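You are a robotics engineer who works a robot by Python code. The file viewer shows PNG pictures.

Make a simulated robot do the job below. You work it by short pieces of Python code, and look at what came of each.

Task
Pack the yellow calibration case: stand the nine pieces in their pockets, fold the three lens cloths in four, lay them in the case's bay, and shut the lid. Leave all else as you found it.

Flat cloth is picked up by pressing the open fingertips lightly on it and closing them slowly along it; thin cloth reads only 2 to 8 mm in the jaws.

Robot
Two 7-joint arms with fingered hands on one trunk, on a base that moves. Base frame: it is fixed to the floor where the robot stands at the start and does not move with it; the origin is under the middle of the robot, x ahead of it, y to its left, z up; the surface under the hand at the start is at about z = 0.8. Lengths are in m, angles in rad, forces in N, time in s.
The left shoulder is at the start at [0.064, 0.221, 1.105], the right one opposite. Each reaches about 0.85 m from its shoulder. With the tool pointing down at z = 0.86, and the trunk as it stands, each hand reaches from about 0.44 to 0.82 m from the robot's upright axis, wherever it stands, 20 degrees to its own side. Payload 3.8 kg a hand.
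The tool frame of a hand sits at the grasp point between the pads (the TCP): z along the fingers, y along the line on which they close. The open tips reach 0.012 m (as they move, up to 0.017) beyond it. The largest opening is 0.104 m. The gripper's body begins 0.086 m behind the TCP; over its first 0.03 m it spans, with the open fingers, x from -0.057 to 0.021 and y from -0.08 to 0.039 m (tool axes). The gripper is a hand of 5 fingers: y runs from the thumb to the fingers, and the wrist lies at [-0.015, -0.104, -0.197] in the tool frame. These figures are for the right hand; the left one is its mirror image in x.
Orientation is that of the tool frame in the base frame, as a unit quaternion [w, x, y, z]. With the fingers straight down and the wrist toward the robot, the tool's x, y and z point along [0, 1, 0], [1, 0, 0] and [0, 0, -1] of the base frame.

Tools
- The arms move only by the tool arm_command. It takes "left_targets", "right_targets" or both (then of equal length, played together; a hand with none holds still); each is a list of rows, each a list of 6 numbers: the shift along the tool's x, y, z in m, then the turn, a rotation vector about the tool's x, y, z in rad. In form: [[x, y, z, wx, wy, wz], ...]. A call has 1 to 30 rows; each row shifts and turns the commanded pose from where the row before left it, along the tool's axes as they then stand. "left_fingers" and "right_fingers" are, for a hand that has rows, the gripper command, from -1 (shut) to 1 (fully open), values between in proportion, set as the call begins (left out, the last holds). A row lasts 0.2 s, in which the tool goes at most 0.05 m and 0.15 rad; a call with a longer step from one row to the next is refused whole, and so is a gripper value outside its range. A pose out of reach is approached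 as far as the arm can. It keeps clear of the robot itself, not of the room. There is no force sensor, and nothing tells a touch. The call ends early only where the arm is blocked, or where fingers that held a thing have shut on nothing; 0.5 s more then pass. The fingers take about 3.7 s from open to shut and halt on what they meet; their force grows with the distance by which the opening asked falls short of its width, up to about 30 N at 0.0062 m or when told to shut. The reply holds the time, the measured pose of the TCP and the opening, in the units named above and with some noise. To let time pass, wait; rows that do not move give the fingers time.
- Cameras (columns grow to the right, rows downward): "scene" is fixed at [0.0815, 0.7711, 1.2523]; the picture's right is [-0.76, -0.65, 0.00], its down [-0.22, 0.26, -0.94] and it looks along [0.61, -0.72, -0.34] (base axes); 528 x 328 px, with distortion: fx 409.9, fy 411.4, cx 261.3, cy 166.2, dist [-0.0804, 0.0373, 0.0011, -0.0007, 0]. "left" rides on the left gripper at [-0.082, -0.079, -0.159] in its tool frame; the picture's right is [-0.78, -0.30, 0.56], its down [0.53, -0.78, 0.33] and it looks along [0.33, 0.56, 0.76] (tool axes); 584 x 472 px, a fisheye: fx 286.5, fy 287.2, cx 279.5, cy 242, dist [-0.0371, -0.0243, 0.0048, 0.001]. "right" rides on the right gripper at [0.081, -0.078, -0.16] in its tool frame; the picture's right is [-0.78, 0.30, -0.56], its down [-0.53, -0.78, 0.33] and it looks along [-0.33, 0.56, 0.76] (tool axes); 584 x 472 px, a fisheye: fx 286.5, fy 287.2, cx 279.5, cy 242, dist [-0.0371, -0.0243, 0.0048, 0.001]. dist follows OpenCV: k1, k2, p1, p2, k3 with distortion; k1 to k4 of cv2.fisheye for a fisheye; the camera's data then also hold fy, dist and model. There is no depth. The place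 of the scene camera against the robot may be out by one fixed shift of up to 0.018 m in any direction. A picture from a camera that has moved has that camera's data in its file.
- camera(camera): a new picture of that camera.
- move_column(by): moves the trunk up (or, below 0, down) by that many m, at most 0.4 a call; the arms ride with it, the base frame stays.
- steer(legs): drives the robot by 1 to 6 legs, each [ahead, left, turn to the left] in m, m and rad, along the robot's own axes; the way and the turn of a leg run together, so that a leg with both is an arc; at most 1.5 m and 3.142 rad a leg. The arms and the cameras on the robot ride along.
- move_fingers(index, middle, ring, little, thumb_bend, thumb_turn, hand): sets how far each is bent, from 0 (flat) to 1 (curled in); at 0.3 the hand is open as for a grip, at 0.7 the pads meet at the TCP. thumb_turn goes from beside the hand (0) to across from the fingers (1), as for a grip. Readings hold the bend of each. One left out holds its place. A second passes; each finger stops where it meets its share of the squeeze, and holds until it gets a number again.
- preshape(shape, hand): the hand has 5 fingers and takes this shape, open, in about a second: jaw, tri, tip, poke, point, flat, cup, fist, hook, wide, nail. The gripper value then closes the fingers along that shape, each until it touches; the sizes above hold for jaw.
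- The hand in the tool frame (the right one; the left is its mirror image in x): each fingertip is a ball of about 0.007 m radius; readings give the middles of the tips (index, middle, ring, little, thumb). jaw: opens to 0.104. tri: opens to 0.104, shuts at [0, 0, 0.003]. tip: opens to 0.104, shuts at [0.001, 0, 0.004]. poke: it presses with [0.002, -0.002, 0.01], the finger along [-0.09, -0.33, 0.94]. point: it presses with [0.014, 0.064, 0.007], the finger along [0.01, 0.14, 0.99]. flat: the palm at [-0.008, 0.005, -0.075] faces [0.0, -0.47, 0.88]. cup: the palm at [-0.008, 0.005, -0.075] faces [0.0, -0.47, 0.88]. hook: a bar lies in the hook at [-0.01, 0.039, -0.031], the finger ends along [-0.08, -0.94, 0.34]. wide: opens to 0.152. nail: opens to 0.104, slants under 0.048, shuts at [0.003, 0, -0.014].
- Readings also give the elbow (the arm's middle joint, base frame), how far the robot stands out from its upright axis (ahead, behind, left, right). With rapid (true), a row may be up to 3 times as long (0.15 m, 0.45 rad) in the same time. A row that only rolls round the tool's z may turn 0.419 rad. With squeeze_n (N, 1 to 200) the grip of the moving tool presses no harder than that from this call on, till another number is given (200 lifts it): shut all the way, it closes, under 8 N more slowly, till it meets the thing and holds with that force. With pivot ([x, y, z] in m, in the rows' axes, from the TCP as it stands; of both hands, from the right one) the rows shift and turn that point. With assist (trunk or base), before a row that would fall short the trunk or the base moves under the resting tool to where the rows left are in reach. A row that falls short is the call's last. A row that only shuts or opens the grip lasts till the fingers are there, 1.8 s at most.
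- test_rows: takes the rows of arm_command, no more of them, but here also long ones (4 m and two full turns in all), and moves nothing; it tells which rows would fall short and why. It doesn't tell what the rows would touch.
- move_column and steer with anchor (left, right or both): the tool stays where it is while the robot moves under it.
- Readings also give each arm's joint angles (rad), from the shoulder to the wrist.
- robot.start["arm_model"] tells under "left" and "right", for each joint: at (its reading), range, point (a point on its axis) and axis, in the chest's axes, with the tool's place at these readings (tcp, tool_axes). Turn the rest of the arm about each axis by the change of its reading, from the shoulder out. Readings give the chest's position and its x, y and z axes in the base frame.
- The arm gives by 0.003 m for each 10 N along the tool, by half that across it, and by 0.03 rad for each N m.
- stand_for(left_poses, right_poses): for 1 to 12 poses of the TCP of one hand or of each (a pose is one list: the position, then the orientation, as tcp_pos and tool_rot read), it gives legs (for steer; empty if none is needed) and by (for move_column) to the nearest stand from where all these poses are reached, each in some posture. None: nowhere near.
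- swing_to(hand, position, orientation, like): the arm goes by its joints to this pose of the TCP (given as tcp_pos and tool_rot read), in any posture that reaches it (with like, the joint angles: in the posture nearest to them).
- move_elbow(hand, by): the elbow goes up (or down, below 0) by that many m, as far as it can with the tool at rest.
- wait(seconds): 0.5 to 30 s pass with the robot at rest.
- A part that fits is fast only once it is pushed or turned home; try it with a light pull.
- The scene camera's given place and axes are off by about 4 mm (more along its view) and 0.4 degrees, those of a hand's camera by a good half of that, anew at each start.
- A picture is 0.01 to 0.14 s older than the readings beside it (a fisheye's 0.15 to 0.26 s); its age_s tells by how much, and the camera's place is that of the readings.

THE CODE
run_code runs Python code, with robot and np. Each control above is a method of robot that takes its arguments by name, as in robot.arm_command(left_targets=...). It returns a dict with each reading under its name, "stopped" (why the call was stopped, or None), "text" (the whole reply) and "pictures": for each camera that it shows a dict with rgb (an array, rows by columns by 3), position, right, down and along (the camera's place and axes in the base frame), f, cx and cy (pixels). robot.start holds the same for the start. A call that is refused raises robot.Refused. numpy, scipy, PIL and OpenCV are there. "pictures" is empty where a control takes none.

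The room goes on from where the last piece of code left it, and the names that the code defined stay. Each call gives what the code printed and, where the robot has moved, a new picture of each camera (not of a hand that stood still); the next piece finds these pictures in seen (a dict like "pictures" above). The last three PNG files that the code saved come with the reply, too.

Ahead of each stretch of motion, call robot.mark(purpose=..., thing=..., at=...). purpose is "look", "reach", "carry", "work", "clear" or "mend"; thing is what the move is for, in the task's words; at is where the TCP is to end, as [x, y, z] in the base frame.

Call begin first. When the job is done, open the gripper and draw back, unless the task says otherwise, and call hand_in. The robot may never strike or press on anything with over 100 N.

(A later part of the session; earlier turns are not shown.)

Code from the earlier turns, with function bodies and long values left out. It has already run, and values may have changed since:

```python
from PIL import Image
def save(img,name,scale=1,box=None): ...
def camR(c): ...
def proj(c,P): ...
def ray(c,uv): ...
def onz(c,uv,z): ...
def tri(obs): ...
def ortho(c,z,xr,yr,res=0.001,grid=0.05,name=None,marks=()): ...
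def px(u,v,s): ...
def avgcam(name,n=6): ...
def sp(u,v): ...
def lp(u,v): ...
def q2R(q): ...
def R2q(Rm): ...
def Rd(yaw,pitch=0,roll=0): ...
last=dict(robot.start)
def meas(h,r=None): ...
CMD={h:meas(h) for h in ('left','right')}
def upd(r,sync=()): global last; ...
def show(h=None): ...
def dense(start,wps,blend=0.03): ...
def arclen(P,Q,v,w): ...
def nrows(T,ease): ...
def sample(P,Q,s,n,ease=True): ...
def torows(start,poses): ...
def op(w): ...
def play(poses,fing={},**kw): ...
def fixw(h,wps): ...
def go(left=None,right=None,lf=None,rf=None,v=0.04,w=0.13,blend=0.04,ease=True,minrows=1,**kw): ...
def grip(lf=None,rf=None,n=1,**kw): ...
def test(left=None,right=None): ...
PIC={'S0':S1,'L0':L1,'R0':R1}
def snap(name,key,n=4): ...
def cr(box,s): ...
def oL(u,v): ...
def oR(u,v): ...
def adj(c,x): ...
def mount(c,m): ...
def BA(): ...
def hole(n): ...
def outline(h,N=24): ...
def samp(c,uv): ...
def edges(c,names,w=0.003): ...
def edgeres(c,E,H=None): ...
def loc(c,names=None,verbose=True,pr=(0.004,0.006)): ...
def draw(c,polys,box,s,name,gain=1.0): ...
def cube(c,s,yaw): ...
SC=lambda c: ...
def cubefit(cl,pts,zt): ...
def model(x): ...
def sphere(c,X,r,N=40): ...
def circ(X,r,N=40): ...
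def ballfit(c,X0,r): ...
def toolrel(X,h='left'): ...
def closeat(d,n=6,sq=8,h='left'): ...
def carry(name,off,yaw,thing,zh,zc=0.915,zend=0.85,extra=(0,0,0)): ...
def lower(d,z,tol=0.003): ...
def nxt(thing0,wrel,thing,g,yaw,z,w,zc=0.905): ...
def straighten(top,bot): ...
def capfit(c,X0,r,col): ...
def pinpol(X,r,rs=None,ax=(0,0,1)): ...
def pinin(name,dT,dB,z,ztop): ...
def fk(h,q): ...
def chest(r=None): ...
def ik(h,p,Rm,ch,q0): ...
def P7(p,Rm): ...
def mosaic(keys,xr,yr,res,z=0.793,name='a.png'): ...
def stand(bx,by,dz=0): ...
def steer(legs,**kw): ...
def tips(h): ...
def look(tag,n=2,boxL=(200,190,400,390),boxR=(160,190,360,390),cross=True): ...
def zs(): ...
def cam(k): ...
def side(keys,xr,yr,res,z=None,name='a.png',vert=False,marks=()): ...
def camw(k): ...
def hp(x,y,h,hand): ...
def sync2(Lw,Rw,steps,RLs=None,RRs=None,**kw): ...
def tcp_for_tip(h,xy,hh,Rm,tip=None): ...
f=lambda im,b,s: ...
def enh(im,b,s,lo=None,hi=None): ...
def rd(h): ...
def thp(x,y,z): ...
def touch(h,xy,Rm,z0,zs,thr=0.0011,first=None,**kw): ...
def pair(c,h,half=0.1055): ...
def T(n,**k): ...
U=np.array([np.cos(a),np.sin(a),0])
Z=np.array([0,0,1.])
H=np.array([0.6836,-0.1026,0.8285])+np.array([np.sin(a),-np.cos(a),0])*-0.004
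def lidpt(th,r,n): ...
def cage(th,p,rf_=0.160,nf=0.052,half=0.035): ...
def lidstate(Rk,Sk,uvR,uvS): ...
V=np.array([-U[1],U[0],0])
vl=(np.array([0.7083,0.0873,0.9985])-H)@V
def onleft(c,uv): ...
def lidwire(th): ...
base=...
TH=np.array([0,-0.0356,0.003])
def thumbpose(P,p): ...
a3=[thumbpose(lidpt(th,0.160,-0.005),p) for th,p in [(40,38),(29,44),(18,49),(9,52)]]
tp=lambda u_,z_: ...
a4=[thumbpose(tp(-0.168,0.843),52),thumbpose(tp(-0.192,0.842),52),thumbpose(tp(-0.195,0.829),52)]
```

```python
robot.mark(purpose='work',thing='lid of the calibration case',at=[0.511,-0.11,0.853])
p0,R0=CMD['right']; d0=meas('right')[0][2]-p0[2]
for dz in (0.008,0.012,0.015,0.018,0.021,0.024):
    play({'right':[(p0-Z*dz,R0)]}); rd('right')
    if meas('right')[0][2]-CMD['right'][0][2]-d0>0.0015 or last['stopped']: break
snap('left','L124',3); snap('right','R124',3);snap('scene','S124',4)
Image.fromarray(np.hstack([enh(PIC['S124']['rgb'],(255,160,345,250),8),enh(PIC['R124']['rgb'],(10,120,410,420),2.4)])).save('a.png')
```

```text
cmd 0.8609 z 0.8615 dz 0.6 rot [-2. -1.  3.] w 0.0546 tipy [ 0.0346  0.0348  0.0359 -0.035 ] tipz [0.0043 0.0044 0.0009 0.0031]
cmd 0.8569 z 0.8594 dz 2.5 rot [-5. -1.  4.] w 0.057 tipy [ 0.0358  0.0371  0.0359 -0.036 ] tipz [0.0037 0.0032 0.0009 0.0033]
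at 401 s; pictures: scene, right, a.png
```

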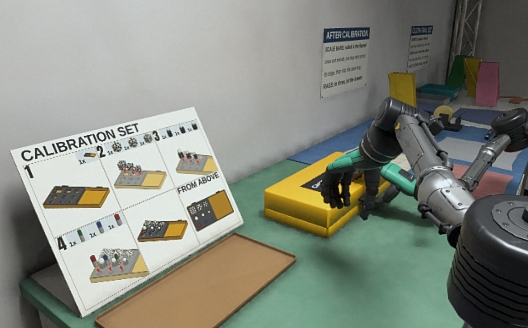

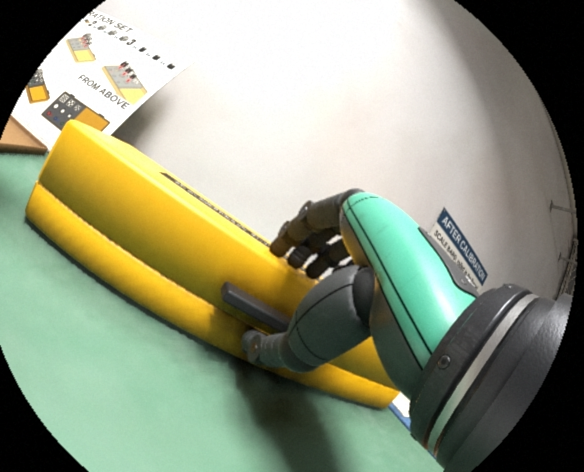

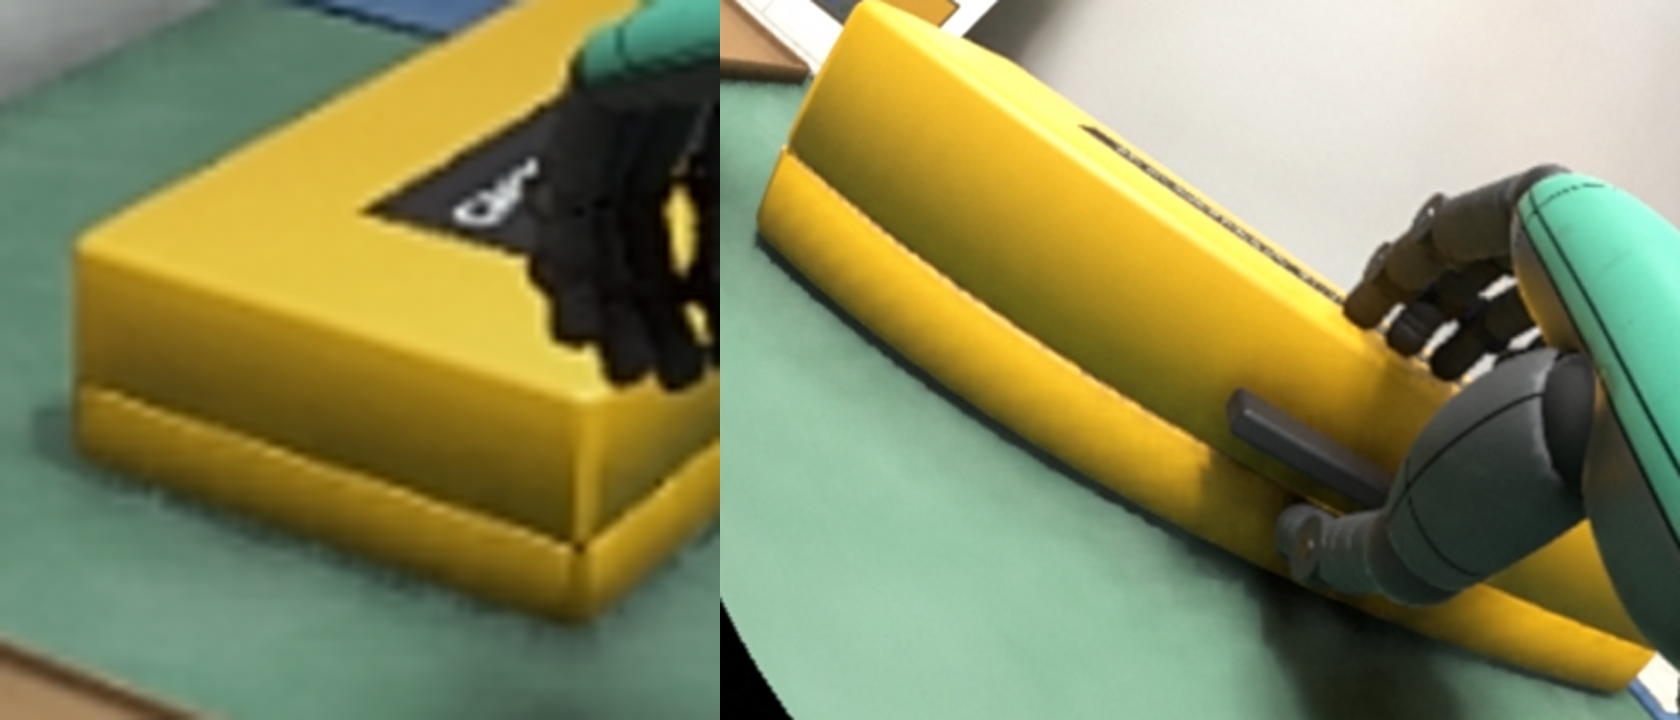

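```python
robot.mark(purpose='clear',thing='lid of the calibration case',at=[0.42,-0.15,0.96])
p1,R1=CMD['right']
sync2(None,[p1+Z*0.009-U*0.004,p1+Z*0.014-U*0.035],[1,2]); rd('right')
snap('right','R125',2)
go(right=[(p1+Z*0.035-U*0.07,Rd(3.8,48)),([0.425,-0.16,0.95],Rd(6,35))],left=[([0.375,0.20,0.965],Rd(-20))],lf=1,rf=1,v=0.022,blend=0.02)
upd(robot.wait(seconds=1.5))
show()
snap('left','L126',3); snap('right','R126',3);snap('scene','S126',4)
Image.fromarray(np.hstack([enh(PIC['S126']['rgb'],(255,130,405,250),6),enh(PIC['R126']['rgb'],(20,110,420,410),2.4)])).save('a.png')
save(PIC['L126']['rgb'],'b.png',4,(220,0,500,230))
```

```text
cmd 0.8709 z 0.8714 dz 0.5 rot [-0. -1.  1.] w 0.0554 tipy [ 0.0351  0.0345  0.0359 -0.036 ] tipz [0.0036 0.0039 0.0009 0.0033]
left p [0.3783 0.1932 0.9615] yaw -20.0 z [ 0.0056 -0.001  -1.    ] w 0.0953 err mm [ 3.3 -6.8 -3.5] rot [-0.001 -0.006  0.001] q [1.326, 1.682, -0.953, 2.381, 1.48, -1.061, 0.429] elb [0.02, 0.4372, 1.1239]
right p [ 0.4292 -0.148   0.9348] yaw 5.4 z [ 0.6163  0.0598 -0.7852] w 0.103 err mm [  4.2  12.  -15.2] rot [ 0.007 -0.056 -0.01 ] q [1.492, 0.908, -1.656, 2.51, -0.084, -1.511, 1.597] elb [0.2139, -0.5112, 1.048]
t 405.8 stopped None chest [-0.0195, -0.0773, 1.1119] base [-0.0436, -0.0793, -0.003]
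at 409 s; pictures: scene, right, left, a.png, b.png
```

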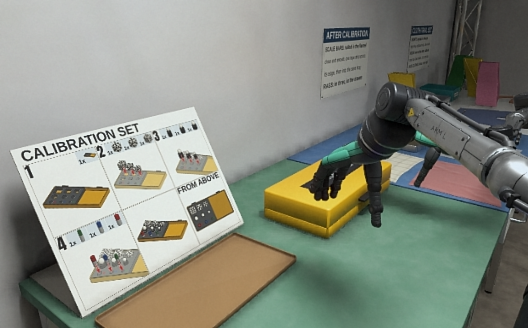

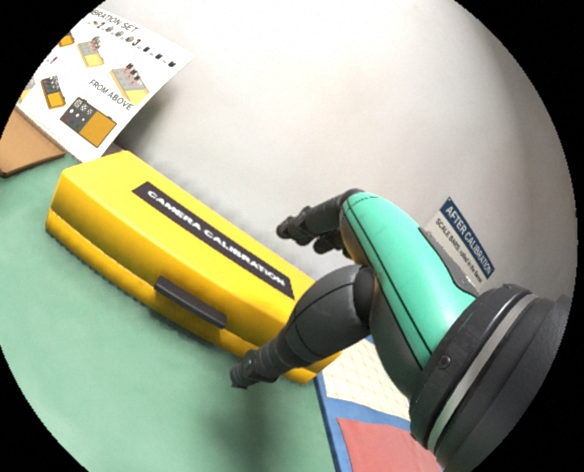

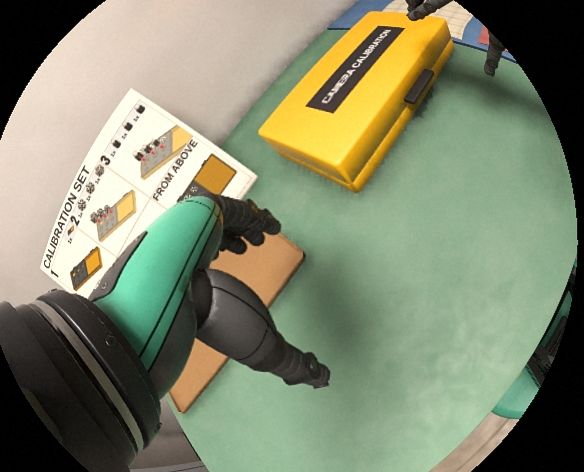

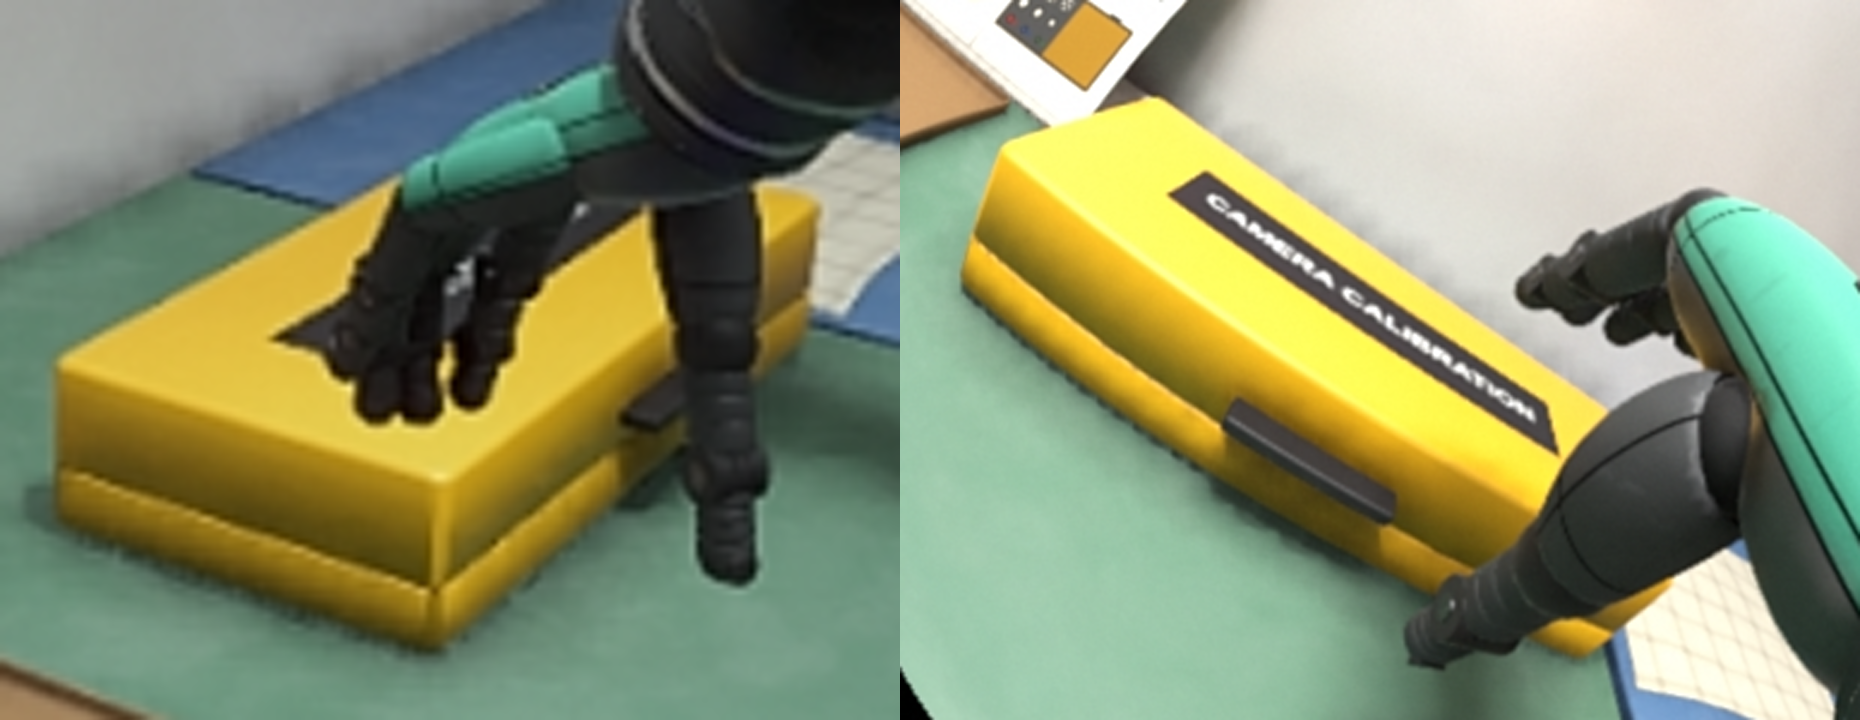

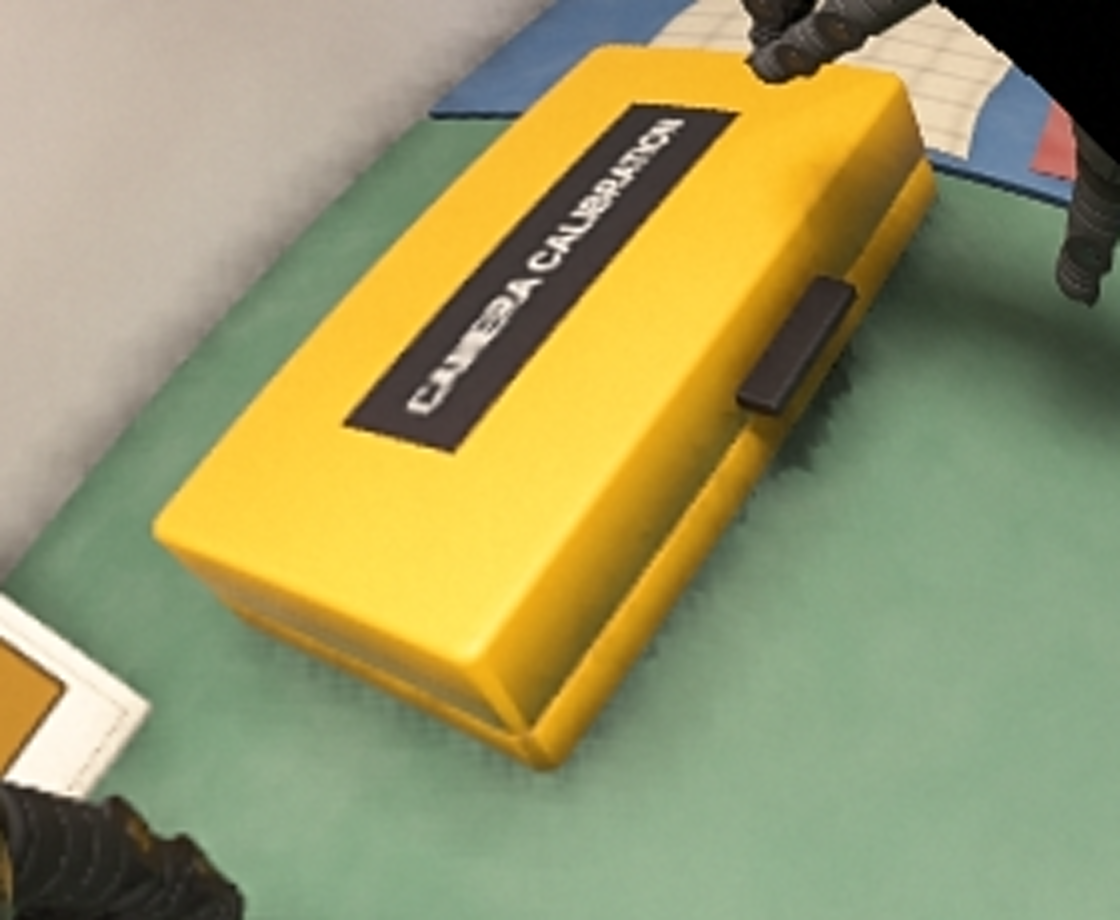

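```python
robot.mark(purpose='clear',thing='calibration case',at=[0.33,-0.148,0.935])
steer([[-0.10,0,0]]); show()
snap('scene','S127',4)
Image.fromarray(np.hstack([enh(PIC['R124']['rgb'],(10,120,410,420),2),enh(PIC['R125']['rgb'],(10,120,410,420),2)])).save('a.png')
Image.fromarray(np.vstack([enh(robot.start['pictures']['scene']['rgb'],(0,40,528,328),2.2),enh(PIC['S127']['rgb'],(0,40,528,328),2.2)])).save('b.png')
```

```text
None [-0.1444, -0.077, -0.002]
left p [0.2819 0.1929 0.9603] yaw -20.0 z [-0.0044 -0.0007 -1.    ] w 0.0953 err mm [0. 0. 0.] rot [0. 0. 0.] q [1.326, 1.679, -0.951, 2.379, 1.484, -1.07, 0.431] elb [-0.078, 0.4371, 1.1231]
right p [ 0.3335 -0.1479  0.9329] yaw 5.4 z [ 0.6142  0.0598 -0.7869] w 0.103 err mm [0. 0. 0.] rot [0. 0. 0.] q [1.492, 0.908, -1.656, 2.51, -0.084, -1.511, 1.597] elb [0.1149, -0.5112, 1.0479]
t 410.9 stopped None chest [-0.1149, -0.0772, 1.1116] base [-0.1444, -0.077, -0.002]
at 412 s; pictures: scene, right, left, a.png, b.png
```

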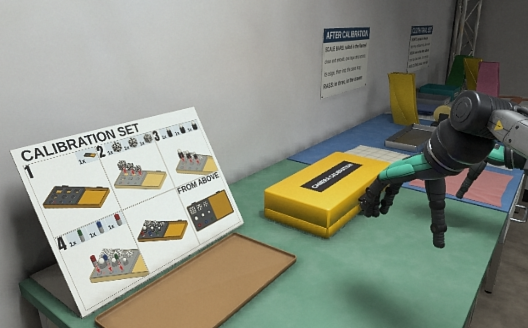

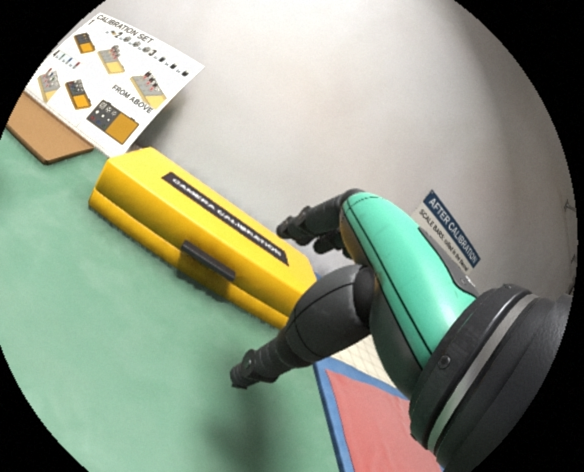

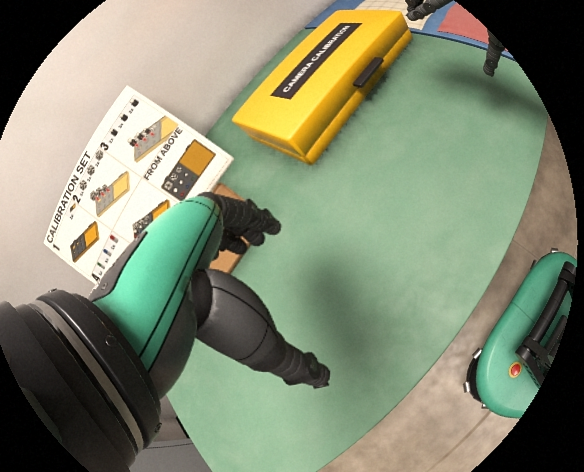

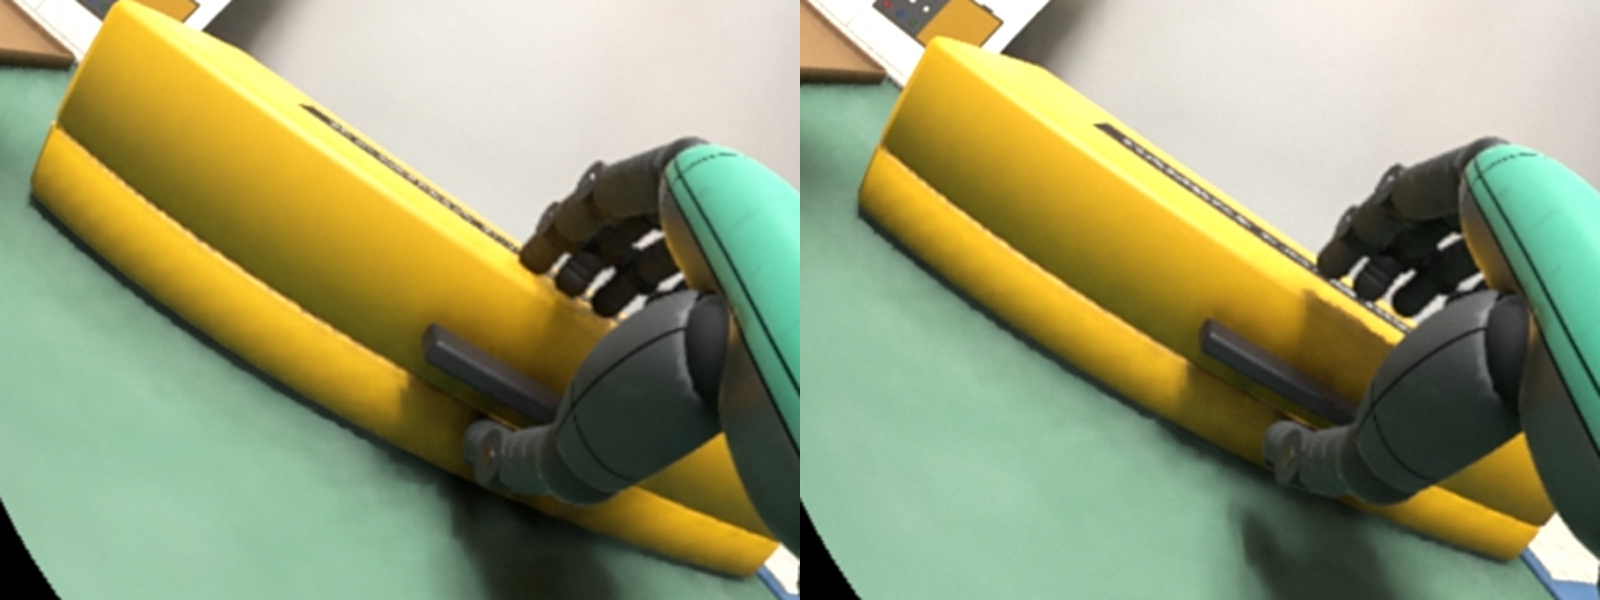

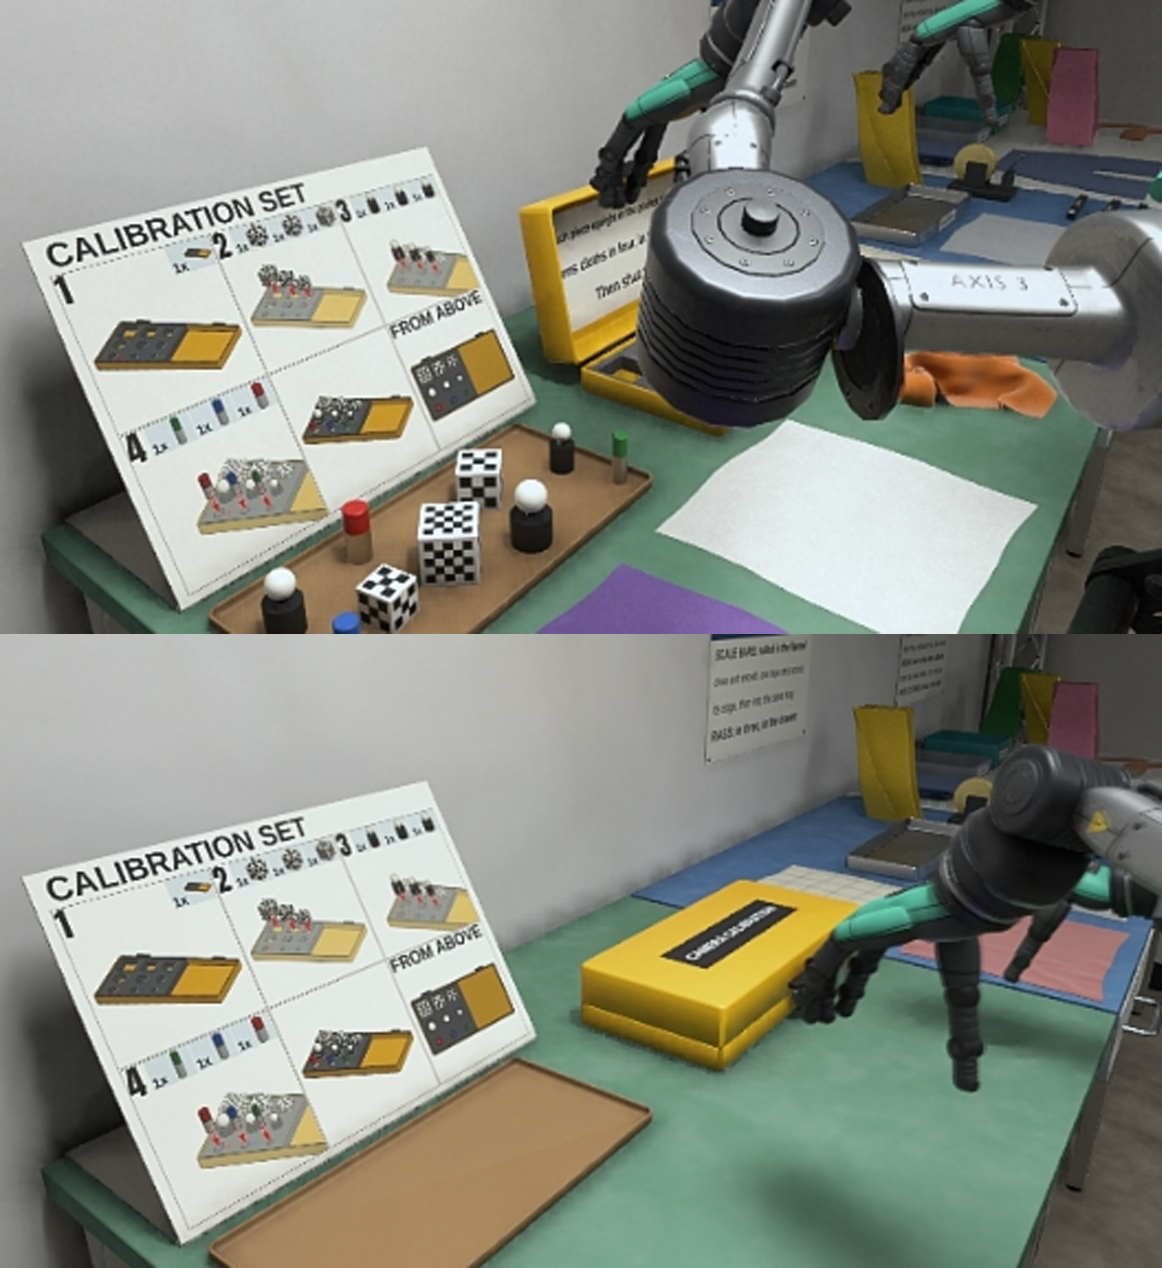

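Request:
hand_in()

```text
Handed in.
```

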